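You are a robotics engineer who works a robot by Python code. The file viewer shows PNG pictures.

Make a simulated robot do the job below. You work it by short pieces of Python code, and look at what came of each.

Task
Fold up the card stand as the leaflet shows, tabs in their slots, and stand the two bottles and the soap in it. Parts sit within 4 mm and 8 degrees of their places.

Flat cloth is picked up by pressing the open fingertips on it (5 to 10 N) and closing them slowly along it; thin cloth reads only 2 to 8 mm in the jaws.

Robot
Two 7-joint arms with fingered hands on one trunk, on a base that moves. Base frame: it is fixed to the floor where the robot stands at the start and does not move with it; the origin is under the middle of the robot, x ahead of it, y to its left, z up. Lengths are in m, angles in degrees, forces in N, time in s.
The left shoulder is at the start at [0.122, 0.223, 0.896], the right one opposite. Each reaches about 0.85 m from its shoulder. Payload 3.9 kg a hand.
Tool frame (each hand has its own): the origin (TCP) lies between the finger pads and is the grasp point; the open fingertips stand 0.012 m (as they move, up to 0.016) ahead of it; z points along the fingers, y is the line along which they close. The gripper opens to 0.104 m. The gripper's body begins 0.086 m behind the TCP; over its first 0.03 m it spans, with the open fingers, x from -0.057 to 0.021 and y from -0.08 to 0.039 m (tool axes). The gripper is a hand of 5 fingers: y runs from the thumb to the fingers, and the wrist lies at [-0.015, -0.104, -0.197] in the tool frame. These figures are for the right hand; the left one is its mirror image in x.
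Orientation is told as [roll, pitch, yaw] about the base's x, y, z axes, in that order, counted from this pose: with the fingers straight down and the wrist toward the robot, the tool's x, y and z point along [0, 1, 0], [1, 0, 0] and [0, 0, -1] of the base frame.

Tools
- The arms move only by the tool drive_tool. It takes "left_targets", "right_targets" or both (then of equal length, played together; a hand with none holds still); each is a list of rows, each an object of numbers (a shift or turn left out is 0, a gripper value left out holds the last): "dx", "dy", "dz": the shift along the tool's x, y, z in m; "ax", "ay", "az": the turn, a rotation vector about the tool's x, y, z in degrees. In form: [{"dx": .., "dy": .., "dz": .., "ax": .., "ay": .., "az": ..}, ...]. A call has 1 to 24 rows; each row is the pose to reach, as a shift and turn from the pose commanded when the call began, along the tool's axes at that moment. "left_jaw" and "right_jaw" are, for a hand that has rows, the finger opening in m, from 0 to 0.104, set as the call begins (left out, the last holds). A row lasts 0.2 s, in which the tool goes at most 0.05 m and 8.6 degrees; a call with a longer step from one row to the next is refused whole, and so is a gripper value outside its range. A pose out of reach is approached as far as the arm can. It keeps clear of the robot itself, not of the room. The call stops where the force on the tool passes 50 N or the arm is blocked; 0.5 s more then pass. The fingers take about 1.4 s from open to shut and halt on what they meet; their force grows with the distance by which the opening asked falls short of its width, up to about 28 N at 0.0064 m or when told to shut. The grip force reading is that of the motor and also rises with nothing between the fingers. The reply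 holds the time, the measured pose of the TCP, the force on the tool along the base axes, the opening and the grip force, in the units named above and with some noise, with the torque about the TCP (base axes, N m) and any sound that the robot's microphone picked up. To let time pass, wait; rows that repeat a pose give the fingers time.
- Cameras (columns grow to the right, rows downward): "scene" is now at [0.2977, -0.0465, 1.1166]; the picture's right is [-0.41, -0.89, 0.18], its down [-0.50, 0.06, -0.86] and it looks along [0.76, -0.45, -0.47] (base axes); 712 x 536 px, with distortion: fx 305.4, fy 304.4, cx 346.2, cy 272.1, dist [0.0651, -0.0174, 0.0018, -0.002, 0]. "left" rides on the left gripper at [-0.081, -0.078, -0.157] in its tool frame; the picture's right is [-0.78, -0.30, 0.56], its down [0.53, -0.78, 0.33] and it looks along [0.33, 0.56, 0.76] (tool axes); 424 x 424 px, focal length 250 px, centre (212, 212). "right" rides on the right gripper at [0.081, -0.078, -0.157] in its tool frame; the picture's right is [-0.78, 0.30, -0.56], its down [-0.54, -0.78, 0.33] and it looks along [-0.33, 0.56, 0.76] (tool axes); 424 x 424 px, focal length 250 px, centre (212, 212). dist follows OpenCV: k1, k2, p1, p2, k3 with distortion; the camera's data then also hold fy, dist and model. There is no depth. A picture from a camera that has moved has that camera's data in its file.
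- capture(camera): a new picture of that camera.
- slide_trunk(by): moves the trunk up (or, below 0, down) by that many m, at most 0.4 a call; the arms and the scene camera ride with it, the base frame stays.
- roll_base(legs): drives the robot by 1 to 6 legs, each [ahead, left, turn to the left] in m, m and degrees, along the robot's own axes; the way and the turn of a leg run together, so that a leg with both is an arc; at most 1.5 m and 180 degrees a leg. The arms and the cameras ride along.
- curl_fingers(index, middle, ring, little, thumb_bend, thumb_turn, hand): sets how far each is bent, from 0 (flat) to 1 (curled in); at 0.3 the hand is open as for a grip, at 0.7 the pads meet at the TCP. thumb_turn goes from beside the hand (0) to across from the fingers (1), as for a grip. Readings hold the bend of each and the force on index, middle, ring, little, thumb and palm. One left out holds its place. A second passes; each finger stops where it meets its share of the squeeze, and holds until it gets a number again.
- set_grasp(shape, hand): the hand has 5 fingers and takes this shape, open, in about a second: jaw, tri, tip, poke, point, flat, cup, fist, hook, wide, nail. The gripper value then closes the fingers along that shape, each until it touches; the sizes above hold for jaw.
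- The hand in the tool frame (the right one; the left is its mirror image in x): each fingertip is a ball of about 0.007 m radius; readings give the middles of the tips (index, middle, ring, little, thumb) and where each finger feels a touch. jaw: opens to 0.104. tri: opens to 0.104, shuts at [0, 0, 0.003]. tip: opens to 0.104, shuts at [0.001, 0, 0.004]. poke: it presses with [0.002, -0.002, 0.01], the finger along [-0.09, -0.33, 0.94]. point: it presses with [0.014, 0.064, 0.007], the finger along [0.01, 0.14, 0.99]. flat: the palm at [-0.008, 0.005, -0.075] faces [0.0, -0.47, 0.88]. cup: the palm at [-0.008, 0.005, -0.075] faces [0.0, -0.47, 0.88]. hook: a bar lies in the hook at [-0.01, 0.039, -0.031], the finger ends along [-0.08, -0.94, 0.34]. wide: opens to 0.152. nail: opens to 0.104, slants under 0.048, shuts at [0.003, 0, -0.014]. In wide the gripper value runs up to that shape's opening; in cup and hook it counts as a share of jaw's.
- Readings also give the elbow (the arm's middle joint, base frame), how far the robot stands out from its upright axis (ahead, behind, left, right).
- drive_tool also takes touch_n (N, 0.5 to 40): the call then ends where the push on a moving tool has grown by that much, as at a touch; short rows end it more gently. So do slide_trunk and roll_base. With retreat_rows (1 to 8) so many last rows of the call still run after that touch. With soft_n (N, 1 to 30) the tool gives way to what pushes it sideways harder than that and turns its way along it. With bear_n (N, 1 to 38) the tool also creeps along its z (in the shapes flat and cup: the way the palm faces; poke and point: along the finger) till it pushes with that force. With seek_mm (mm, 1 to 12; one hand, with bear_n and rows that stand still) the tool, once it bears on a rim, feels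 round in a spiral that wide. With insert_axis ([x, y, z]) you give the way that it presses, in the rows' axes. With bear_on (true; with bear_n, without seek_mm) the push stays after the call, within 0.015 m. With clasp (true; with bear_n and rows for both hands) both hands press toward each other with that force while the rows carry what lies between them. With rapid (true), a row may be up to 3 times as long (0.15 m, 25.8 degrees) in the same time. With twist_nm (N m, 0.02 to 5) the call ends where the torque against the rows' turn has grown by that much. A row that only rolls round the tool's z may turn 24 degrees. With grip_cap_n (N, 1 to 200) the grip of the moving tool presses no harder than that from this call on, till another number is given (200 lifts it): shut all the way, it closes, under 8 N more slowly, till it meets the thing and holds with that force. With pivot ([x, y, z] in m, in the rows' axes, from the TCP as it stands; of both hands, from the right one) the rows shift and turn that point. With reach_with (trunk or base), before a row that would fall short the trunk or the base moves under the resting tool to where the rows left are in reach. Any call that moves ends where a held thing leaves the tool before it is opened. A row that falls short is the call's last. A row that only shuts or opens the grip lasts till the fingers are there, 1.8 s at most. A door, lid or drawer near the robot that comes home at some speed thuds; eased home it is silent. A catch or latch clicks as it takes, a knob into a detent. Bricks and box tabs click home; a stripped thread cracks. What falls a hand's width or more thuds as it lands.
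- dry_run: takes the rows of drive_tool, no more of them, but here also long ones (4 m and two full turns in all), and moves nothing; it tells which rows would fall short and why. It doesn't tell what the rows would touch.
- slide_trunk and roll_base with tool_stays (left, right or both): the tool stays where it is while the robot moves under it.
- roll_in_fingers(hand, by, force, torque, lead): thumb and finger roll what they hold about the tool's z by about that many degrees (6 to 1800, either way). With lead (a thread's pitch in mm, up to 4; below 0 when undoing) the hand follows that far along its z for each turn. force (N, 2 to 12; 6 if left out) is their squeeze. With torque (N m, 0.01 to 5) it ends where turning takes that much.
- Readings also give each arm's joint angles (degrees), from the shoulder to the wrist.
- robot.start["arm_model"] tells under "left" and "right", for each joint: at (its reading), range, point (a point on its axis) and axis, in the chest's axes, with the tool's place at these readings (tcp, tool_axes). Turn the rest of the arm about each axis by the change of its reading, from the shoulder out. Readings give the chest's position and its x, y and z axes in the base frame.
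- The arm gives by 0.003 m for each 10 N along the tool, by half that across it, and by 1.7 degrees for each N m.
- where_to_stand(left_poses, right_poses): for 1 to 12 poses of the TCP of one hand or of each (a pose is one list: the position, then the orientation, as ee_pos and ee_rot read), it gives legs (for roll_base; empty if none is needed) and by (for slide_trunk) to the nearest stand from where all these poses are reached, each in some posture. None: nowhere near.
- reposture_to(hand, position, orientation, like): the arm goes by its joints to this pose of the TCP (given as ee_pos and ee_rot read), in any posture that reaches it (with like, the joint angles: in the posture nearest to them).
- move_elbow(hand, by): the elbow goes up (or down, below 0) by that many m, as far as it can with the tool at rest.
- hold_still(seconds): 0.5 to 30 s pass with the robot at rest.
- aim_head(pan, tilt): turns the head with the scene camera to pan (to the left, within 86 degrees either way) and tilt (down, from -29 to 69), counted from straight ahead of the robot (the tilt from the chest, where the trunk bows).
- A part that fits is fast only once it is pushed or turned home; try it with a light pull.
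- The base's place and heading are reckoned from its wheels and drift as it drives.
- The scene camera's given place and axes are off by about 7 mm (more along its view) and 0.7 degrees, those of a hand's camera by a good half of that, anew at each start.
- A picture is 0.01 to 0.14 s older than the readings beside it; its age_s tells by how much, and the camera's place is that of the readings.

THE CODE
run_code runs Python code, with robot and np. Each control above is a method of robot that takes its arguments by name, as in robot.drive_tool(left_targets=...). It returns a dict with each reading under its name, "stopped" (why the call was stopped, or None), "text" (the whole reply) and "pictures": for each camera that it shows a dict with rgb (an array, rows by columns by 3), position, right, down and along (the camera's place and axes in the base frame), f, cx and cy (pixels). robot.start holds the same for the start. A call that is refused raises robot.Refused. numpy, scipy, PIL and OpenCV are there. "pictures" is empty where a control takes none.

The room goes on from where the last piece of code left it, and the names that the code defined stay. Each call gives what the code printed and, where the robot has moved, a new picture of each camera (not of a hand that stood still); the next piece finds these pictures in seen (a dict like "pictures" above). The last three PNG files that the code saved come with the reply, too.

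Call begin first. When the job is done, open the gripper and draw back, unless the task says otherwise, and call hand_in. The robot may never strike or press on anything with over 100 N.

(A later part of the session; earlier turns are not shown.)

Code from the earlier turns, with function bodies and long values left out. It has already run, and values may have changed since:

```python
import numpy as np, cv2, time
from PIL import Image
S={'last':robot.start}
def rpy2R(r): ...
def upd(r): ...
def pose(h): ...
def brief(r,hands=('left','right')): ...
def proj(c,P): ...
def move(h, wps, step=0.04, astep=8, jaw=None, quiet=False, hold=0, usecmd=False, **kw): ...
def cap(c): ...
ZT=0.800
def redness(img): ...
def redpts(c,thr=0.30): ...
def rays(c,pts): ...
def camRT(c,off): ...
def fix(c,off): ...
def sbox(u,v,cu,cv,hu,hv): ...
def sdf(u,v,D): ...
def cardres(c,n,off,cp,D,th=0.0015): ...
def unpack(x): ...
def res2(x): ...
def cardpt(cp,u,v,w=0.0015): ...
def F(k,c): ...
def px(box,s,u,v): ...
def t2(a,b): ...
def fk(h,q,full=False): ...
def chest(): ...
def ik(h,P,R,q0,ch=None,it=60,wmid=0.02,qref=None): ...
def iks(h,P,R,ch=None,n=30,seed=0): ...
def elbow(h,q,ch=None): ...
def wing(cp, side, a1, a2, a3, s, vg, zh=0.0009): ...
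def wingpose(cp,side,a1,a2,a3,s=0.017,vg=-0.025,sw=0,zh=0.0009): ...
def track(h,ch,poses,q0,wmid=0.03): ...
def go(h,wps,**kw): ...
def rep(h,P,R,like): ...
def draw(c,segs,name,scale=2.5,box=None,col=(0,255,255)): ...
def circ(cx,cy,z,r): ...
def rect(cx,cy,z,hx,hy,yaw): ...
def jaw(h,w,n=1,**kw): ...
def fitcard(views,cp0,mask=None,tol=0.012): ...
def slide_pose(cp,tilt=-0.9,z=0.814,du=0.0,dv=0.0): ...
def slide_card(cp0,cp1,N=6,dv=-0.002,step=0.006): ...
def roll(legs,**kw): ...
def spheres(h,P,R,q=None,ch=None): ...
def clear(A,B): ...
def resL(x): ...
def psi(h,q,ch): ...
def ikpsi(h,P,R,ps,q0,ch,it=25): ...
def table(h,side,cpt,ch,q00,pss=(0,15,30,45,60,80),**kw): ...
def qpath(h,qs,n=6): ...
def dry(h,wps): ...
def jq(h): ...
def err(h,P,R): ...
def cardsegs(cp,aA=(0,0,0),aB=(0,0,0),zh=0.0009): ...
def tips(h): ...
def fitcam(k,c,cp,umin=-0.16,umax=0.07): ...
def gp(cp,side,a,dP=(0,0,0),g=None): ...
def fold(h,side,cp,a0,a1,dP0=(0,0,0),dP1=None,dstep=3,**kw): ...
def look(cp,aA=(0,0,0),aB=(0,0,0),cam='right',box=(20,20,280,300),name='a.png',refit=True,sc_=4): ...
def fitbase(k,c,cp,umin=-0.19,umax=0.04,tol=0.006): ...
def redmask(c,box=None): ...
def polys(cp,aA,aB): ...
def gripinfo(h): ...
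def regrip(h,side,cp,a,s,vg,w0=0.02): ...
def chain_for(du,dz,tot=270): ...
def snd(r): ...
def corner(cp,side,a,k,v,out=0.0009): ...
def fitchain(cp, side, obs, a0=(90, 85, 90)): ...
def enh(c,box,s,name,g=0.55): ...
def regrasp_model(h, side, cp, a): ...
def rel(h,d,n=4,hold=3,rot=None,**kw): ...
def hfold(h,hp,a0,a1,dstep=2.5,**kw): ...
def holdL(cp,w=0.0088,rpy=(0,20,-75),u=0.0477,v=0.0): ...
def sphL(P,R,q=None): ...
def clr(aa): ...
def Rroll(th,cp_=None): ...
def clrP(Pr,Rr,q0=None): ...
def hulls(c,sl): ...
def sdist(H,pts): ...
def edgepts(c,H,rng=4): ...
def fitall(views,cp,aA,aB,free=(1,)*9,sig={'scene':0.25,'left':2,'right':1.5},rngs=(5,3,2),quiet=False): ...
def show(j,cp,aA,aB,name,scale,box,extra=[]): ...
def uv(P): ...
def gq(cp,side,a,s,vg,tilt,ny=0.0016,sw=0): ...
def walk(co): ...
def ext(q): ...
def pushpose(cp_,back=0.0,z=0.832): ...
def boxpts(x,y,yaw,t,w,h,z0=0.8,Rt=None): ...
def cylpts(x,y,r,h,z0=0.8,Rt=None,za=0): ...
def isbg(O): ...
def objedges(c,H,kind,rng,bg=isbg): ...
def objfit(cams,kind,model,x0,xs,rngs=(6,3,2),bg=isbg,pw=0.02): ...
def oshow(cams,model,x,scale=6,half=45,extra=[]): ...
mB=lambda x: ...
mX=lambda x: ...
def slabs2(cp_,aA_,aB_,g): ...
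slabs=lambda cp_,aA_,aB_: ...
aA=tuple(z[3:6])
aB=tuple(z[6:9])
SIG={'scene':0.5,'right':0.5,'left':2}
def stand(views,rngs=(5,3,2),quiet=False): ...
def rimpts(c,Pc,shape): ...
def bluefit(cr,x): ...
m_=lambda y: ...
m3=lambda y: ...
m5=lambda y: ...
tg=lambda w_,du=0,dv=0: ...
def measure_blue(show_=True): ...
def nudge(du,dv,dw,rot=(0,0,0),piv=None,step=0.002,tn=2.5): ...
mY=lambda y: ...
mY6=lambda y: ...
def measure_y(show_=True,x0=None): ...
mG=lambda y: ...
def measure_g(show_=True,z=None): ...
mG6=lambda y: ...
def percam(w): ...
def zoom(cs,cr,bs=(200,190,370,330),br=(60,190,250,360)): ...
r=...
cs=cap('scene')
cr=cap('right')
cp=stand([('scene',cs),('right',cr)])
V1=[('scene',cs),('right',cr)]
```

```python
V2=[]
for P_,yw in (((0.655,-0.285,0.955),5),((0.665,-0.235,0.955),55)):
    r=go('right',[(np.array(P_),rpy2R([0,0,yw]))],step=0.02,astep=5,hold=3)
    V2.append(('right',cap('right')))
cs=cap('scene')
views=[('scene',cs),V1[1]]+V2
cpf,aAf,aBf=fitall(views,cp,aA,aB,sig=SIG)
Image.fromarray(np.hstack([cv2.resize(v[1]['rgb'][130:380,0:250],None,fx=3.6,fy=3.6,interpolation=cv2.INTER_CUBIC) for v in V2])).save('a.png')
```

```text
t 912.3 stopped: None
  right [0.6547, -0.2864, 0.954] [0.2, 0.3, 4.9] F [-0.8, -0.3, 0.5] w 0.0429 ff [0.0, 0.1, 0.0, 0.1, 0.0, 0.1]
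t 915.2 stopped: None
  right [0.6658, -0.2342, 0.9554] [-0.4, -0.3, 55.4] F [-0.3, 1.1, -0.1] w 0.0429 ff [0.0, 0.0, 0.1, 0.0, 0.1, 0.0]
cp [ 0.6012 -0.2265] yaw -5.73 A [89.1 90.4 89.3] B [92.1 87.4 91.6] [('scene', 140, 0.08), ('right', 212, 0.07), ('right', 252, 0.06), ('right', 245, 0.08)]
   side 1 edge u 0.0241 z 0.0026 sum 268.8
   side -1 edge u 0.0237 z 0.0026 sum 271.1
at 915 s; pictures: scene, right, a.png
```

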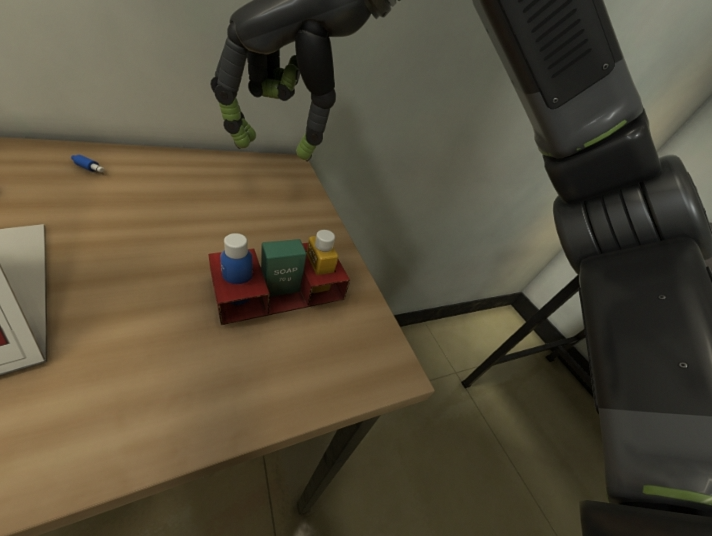

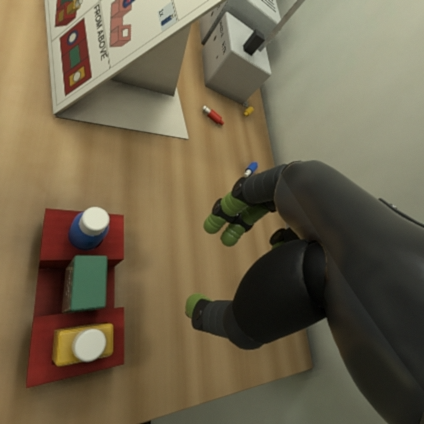

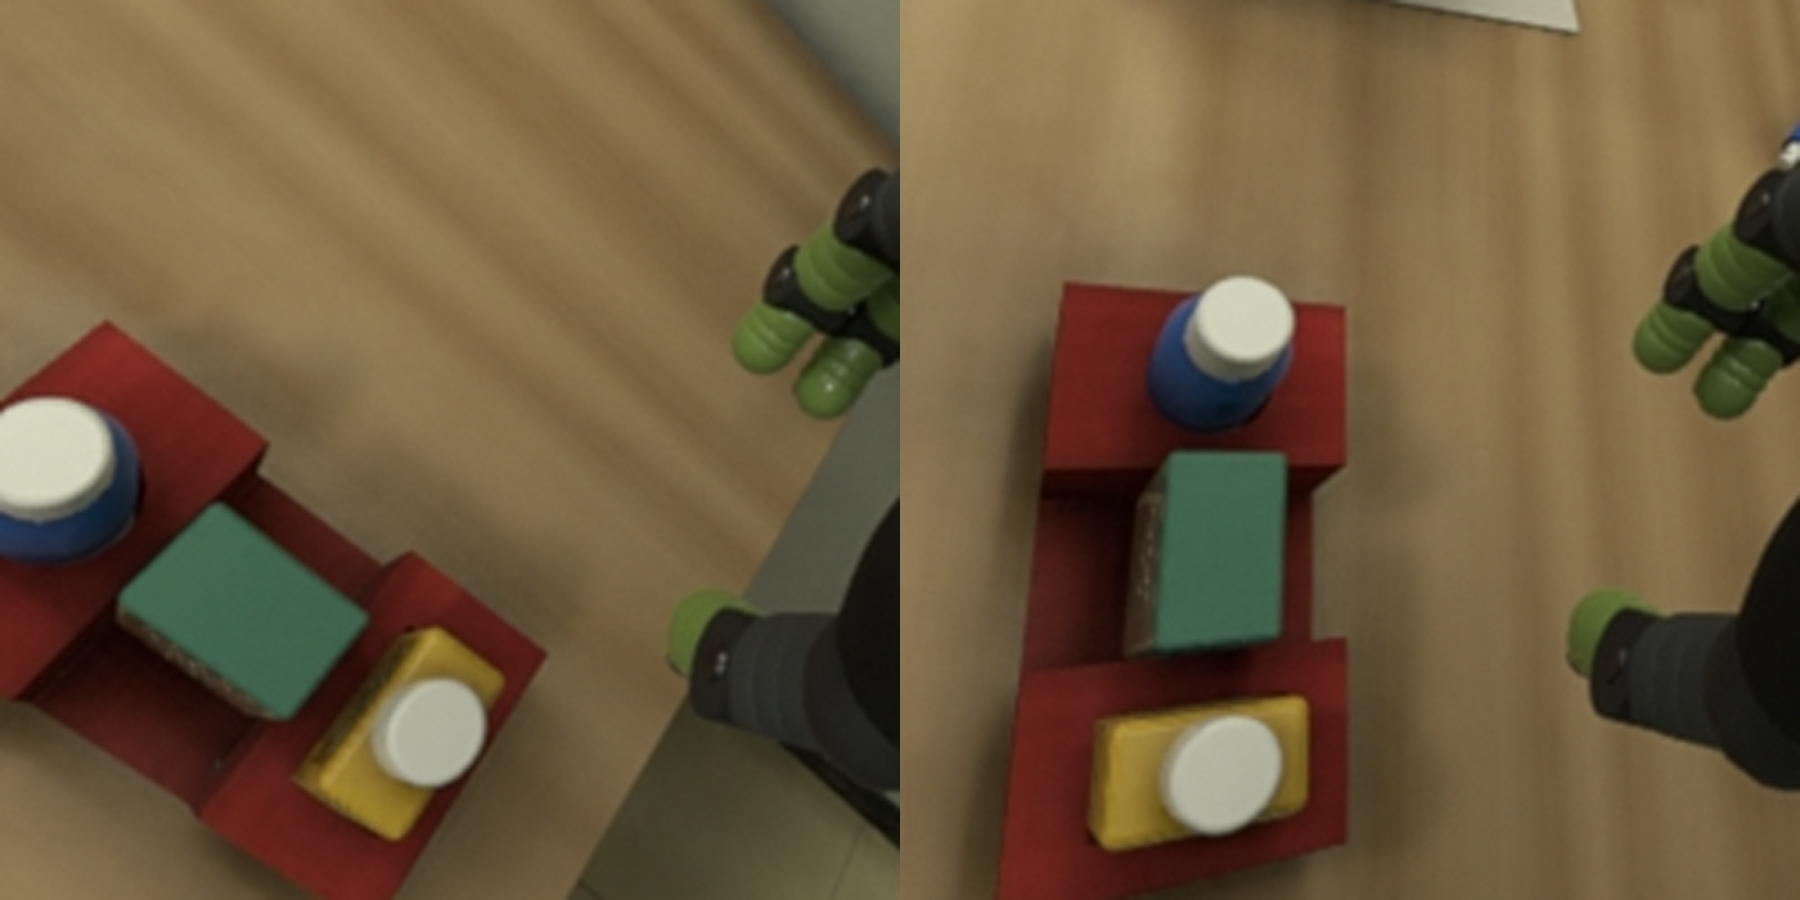

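```python
cams=S['cams']; cp=cpf; aA,aB=aAf,aBf
def ortho(c,w,ur=(0.08,-0.08),vr=(0.042,-0.042),res=0.0002):
    U,V=np.meshgrid(np.arange(ur[0],ur[1],-res),np.arange(vr[0],vr[1],-res))
    P=cardpt(cp,U.ravel(),V.ravel(),w); q=proj(c,P).astype(np.float32).reshape(U.shape+(2,))
    return cv2.remap(c['rgb'],q[...,0],q[...,1],cv2.INTER_CUBIC),U,V
from scipy import ndimage as ndi
rows=[]
for c in cams[1:]:
    ims=[]
    for nm,w,test in (('soap',0.0669,lambda I:(I[...,1]>I[...,0]+22)&(I[...,1]>85)),):
        im,U,V=ortho(c,w); m=test(im.astype(int)); m=ndi.binary_opening(m,iterations=3); l,n=ndi.label(m); k=1+np.argmax(ndi.sum(m,l,range(1,n+1))); m=l==k
        (cx,cy),(a,b),an=cv2.minAreaRect(np.c_[U[m],V[m]].astype(np.float32)*1000); print(nm,'u %.1f v %.1f size %.1f %.1f ang %.1f'%(cx,cy,a,b,an))
        im=im.copy(); T=lambda u,v:(int((0.08-u)/0.0002),int((0.042-v)/0.0002))
        cv2.rectangle(im,T(0.021,0.0119),T(-0.021,-0.0119),(255,255,255),1); ims.append(im)
    rows.append(ims[0])
# caps: triangulate the white tops
def capc(c,u0,w):
    im,U,V=ortho(c,w); I=im.astype(int); m=(I.min(2)>0.82*np.percentile(I.min(2)[np.hypot(U-u0,V)<0.006],50))&(np.hypot(U-u0,V)<0.016)&(I[...,2]>0.75*I[...,0])
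    m=ndi.binary_opening(m,iterations=3); return np.array([U[m].mean(),V[m].mean()]),np.sqrt(m.sum()/np.pi)*0.0002
for nm,u0,ws in (('blue',0.0485,np.arange(0.080,0.092,0.001)),('yellow',-0.046,np.arange(0.074,0.086,0.001))):
    best=None
    for w in ws:
        cc=np.array([capc(c,u0,w)[0] for c in ([cams[1],cams[3],cams[0]] if nm=='blue' else [cams[2],cams[3],cams[0]])]); e=cc.std(0).sum()
        if best is None or e<best[0]: best=(e,w,cc.mean(0))
    print(nm,'cap top w %.3f'%best[1],'u,v mm',np.round(best[2]*1000,1),'spread %.4f'%best[0])
Image.fromarray(np.vstack(rows)).save('a.png')
Image.fromarray(np.rot90(cv2.resize(V2[1][1]['rgb'][10:110,45:125],None,fx=10,fy=10,interpolation=cv2.INTER_CUBIC),1)).save('b.png')
```

```text
soap u 0.5 v -0.2 size 41.5 24.1 ang 0.5
soap u 0.7 v -0.3 size 41.7 24.6 ang 0.7
soap u 0.7 v -0.1 size 41.3 24.3 ang 0.8
blue cap top w 0.085 u,v mm [49.6 -0.8] spread 0.0004
yellow cap top w 0.078 u,v mm [-45.8  -0. ] spread 0.0003
at 915 s; pictures: a.png, b.png
```

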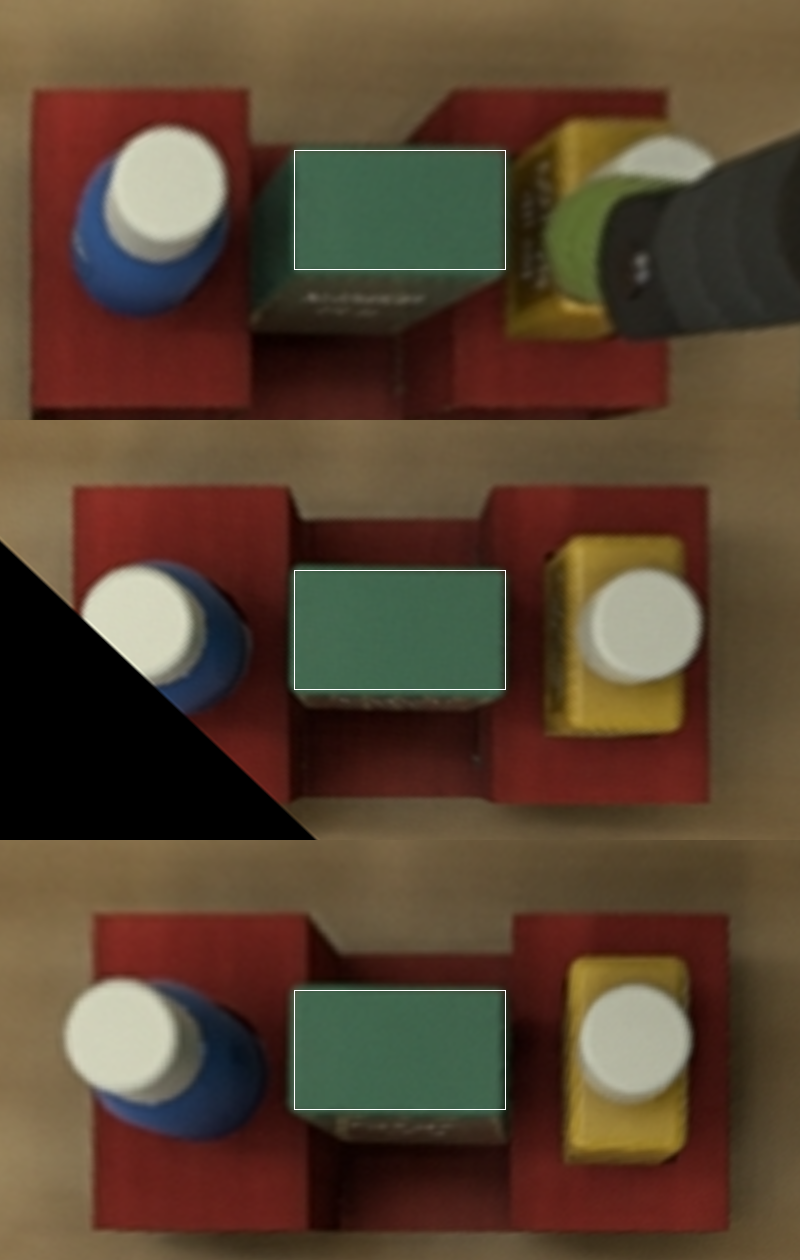

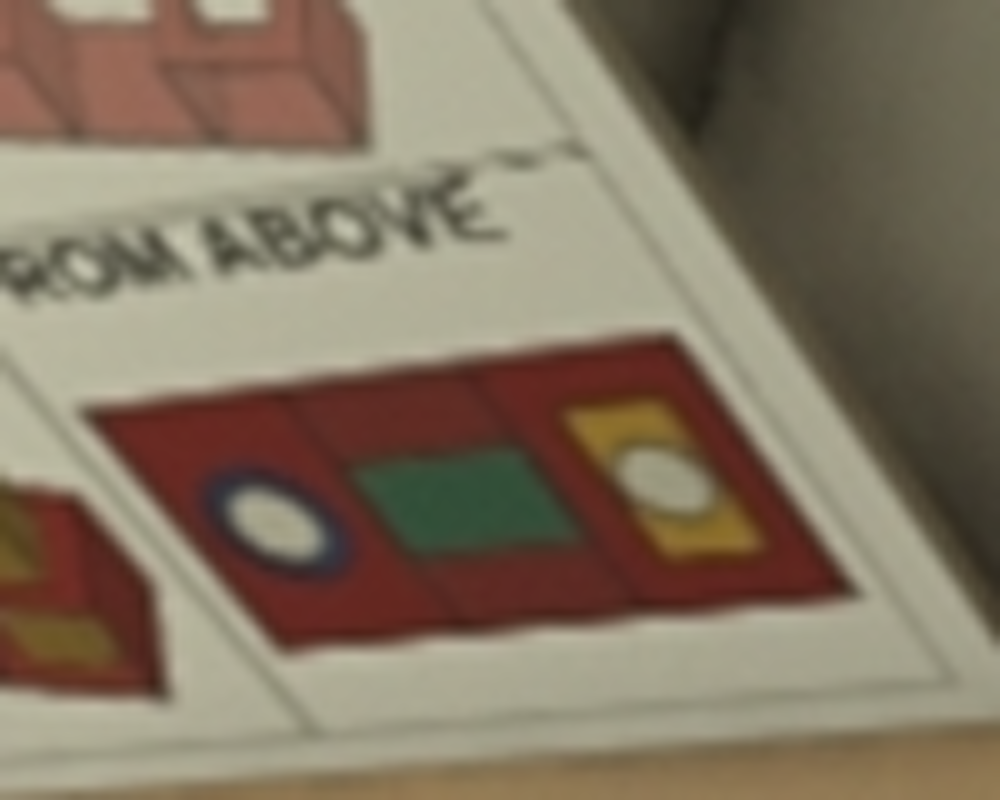

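```python
H=cv2.getPerspectiveTransform(np.float32([[78,410],[678,332],[862,596],[283,655]]),np.float32([[73,36],[-73,36],[-73,-36],[73,-36]]))
print('leaflet u,v mm (blue, soap, yellow):',np.round(cv2.perspectiveTransform(np.float32([[[278,524],[468,501],[665,481]]]),H)[0],1))
print([np.round(uv(corner(cp,sd,(90,90,90),k,0,0)),4) for sd in (1,-1) for k in (1,2,3)])
r=go('right',[(np.array([0.655,-0.26,1.02]),rpy2R([0,0,50])),(np.array([0.52,-0.42,1.03]),rpy2R([0,0,35]))],step=0.025,astep=5,hold=2)
jq('right')
r=upd(robot.drive_tool(right_targets=[{}]*4,right_jaw=0.09,left_targets=[{}]*4,left_jaw=0.07)); brief(r)
```

```text
leaflet u,v mm (blue, soap, yellow): [[ 48.2   0.2]
 [ -0.1   0.5]
 [-47.5  -0.2]]
[array([ 0.0711, -0.    ,  0.0366]), array([ 0.0243, -0.    ,  0.0366]), array([ 0.0243, -0.    ,  0.0021]), array([-0.0711,  0.    ,  0.0366]), array([-0.0243,  0.    ,  0.0366]), array([-0.0243,  0.    ,  0.0021])]
t 918.2 stopped: None
  right [0.5194, -0.4204, 1.0295] [0.4, 0.4, 35.0] F [0.3, 0.1, -0.1] w 0.0429 ff [0.1, 0.1, 0.0, 0.1, 0.1, 0.1]
  q [143.2, 71.1, -58.4, 94.2, 111.9, -110.8, 3.0] elbow [0.3126, -0.5774, 0.9699] psi 45
t 920.3 stopped: None
  left [0.3364, 0.3309, 0.9131] [2.3, -16.6, -16.6] F [-0.5, 0.8, 0.3] w 0.0687 ff [0.0, 0.0, 0.1, 0.0, 0.1, 0.0]
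  right [0.5194, -0.4203, 1.0295] [0.3, 0.4, 34.9] F [1.3, 0.7, 0.0] w 0.0902 ff [0.1, 0.0, 0.0, 0.0, 0.0, 0.0]
at 920 s; pictures: scene, right, left
```

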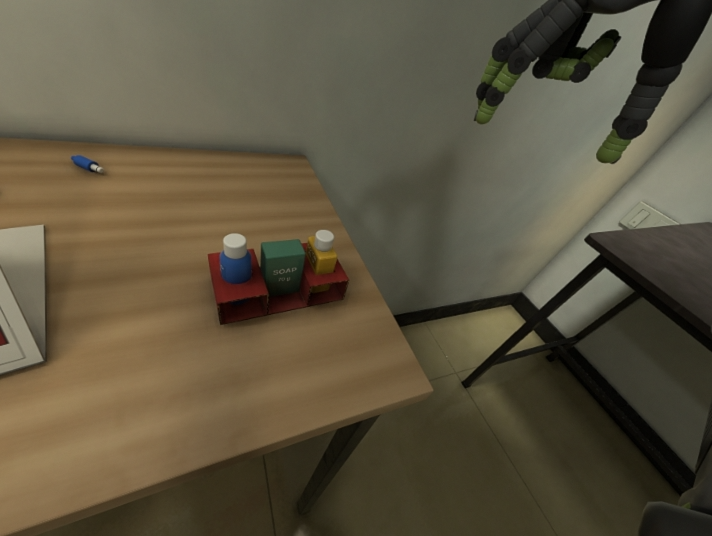

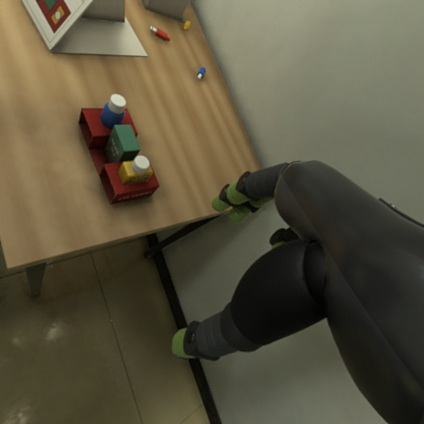

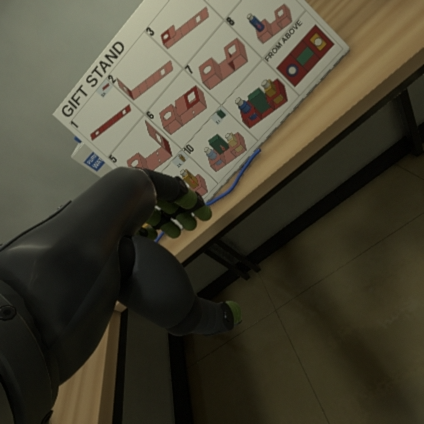

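```python
r=upd(robot.hold_still(seconds=6)); snd(r)
cs=cap('scene'); cr=cap('right')
_=fitall([('scene',cs),('right',cr)],cp,aA,aB,sig=SIG)
zoom(cs,cr,bs=(200,200,370,335),br=(55,80,185,215))
r=upd(robot.aim_head(pan=0,tilt=22)); c2=cap('scene')
Image.fromarray(np.hstack([robot.start['pictures']['scene']['rgb'],c2['rgb']])).save('b.png')
```

```text
cp [ 0.6014 -0.227 ] yaw -5.69 A [89.2 90.5 89.1] B [93.1 87.  91.6] [('scene', 135, 0.09), ('right', 137, 0.07)]
   side 1 edge u 0.0241 z 0.0023 sum 268.9
   side -1 edge u 0.0234 z 0.0020 sum 271.7
at 928 s; pictures: scene, a.png, b.png
```

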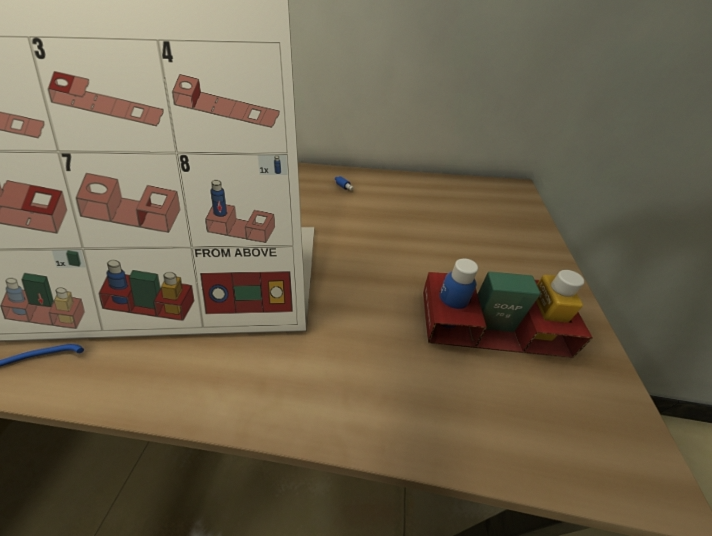

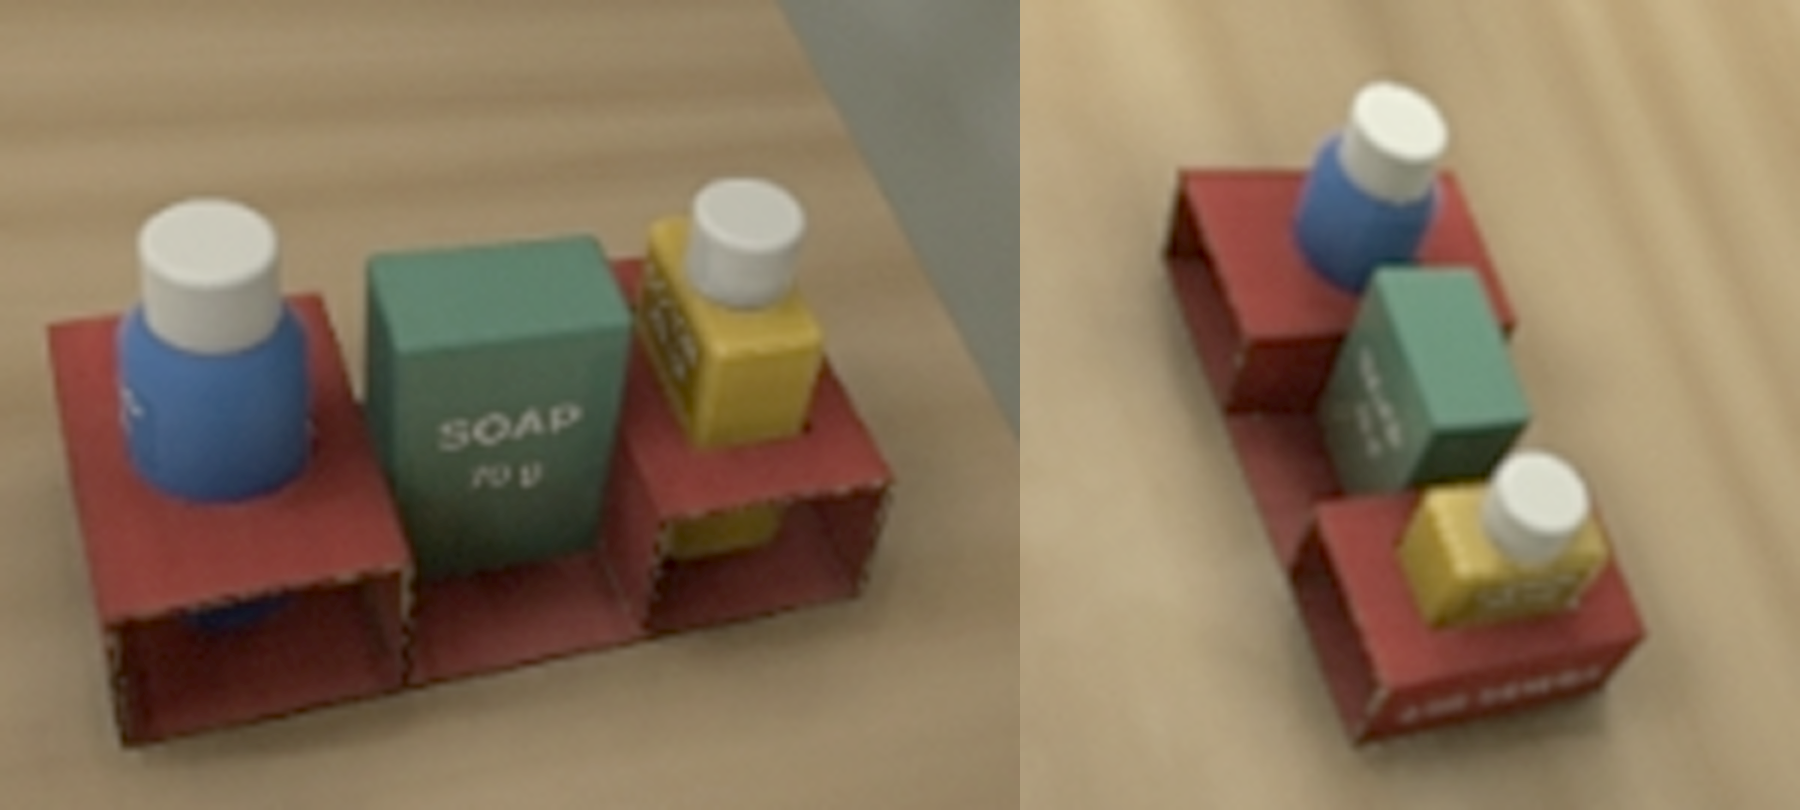

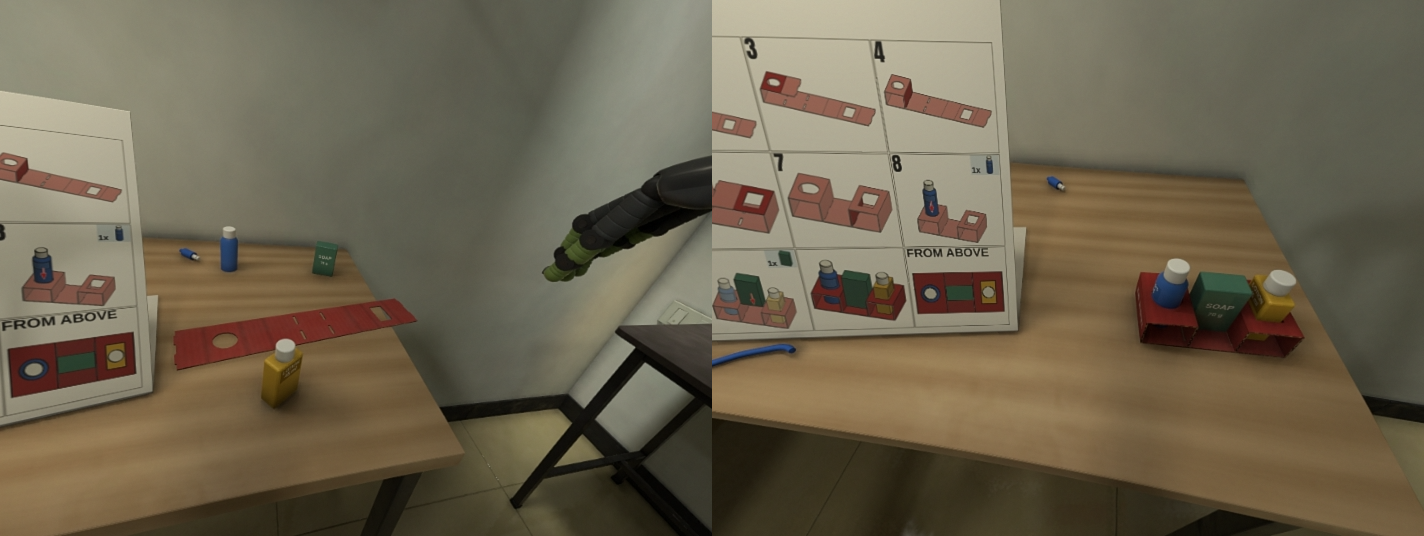

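Request:
hand_in()

```text
Handed in.
```

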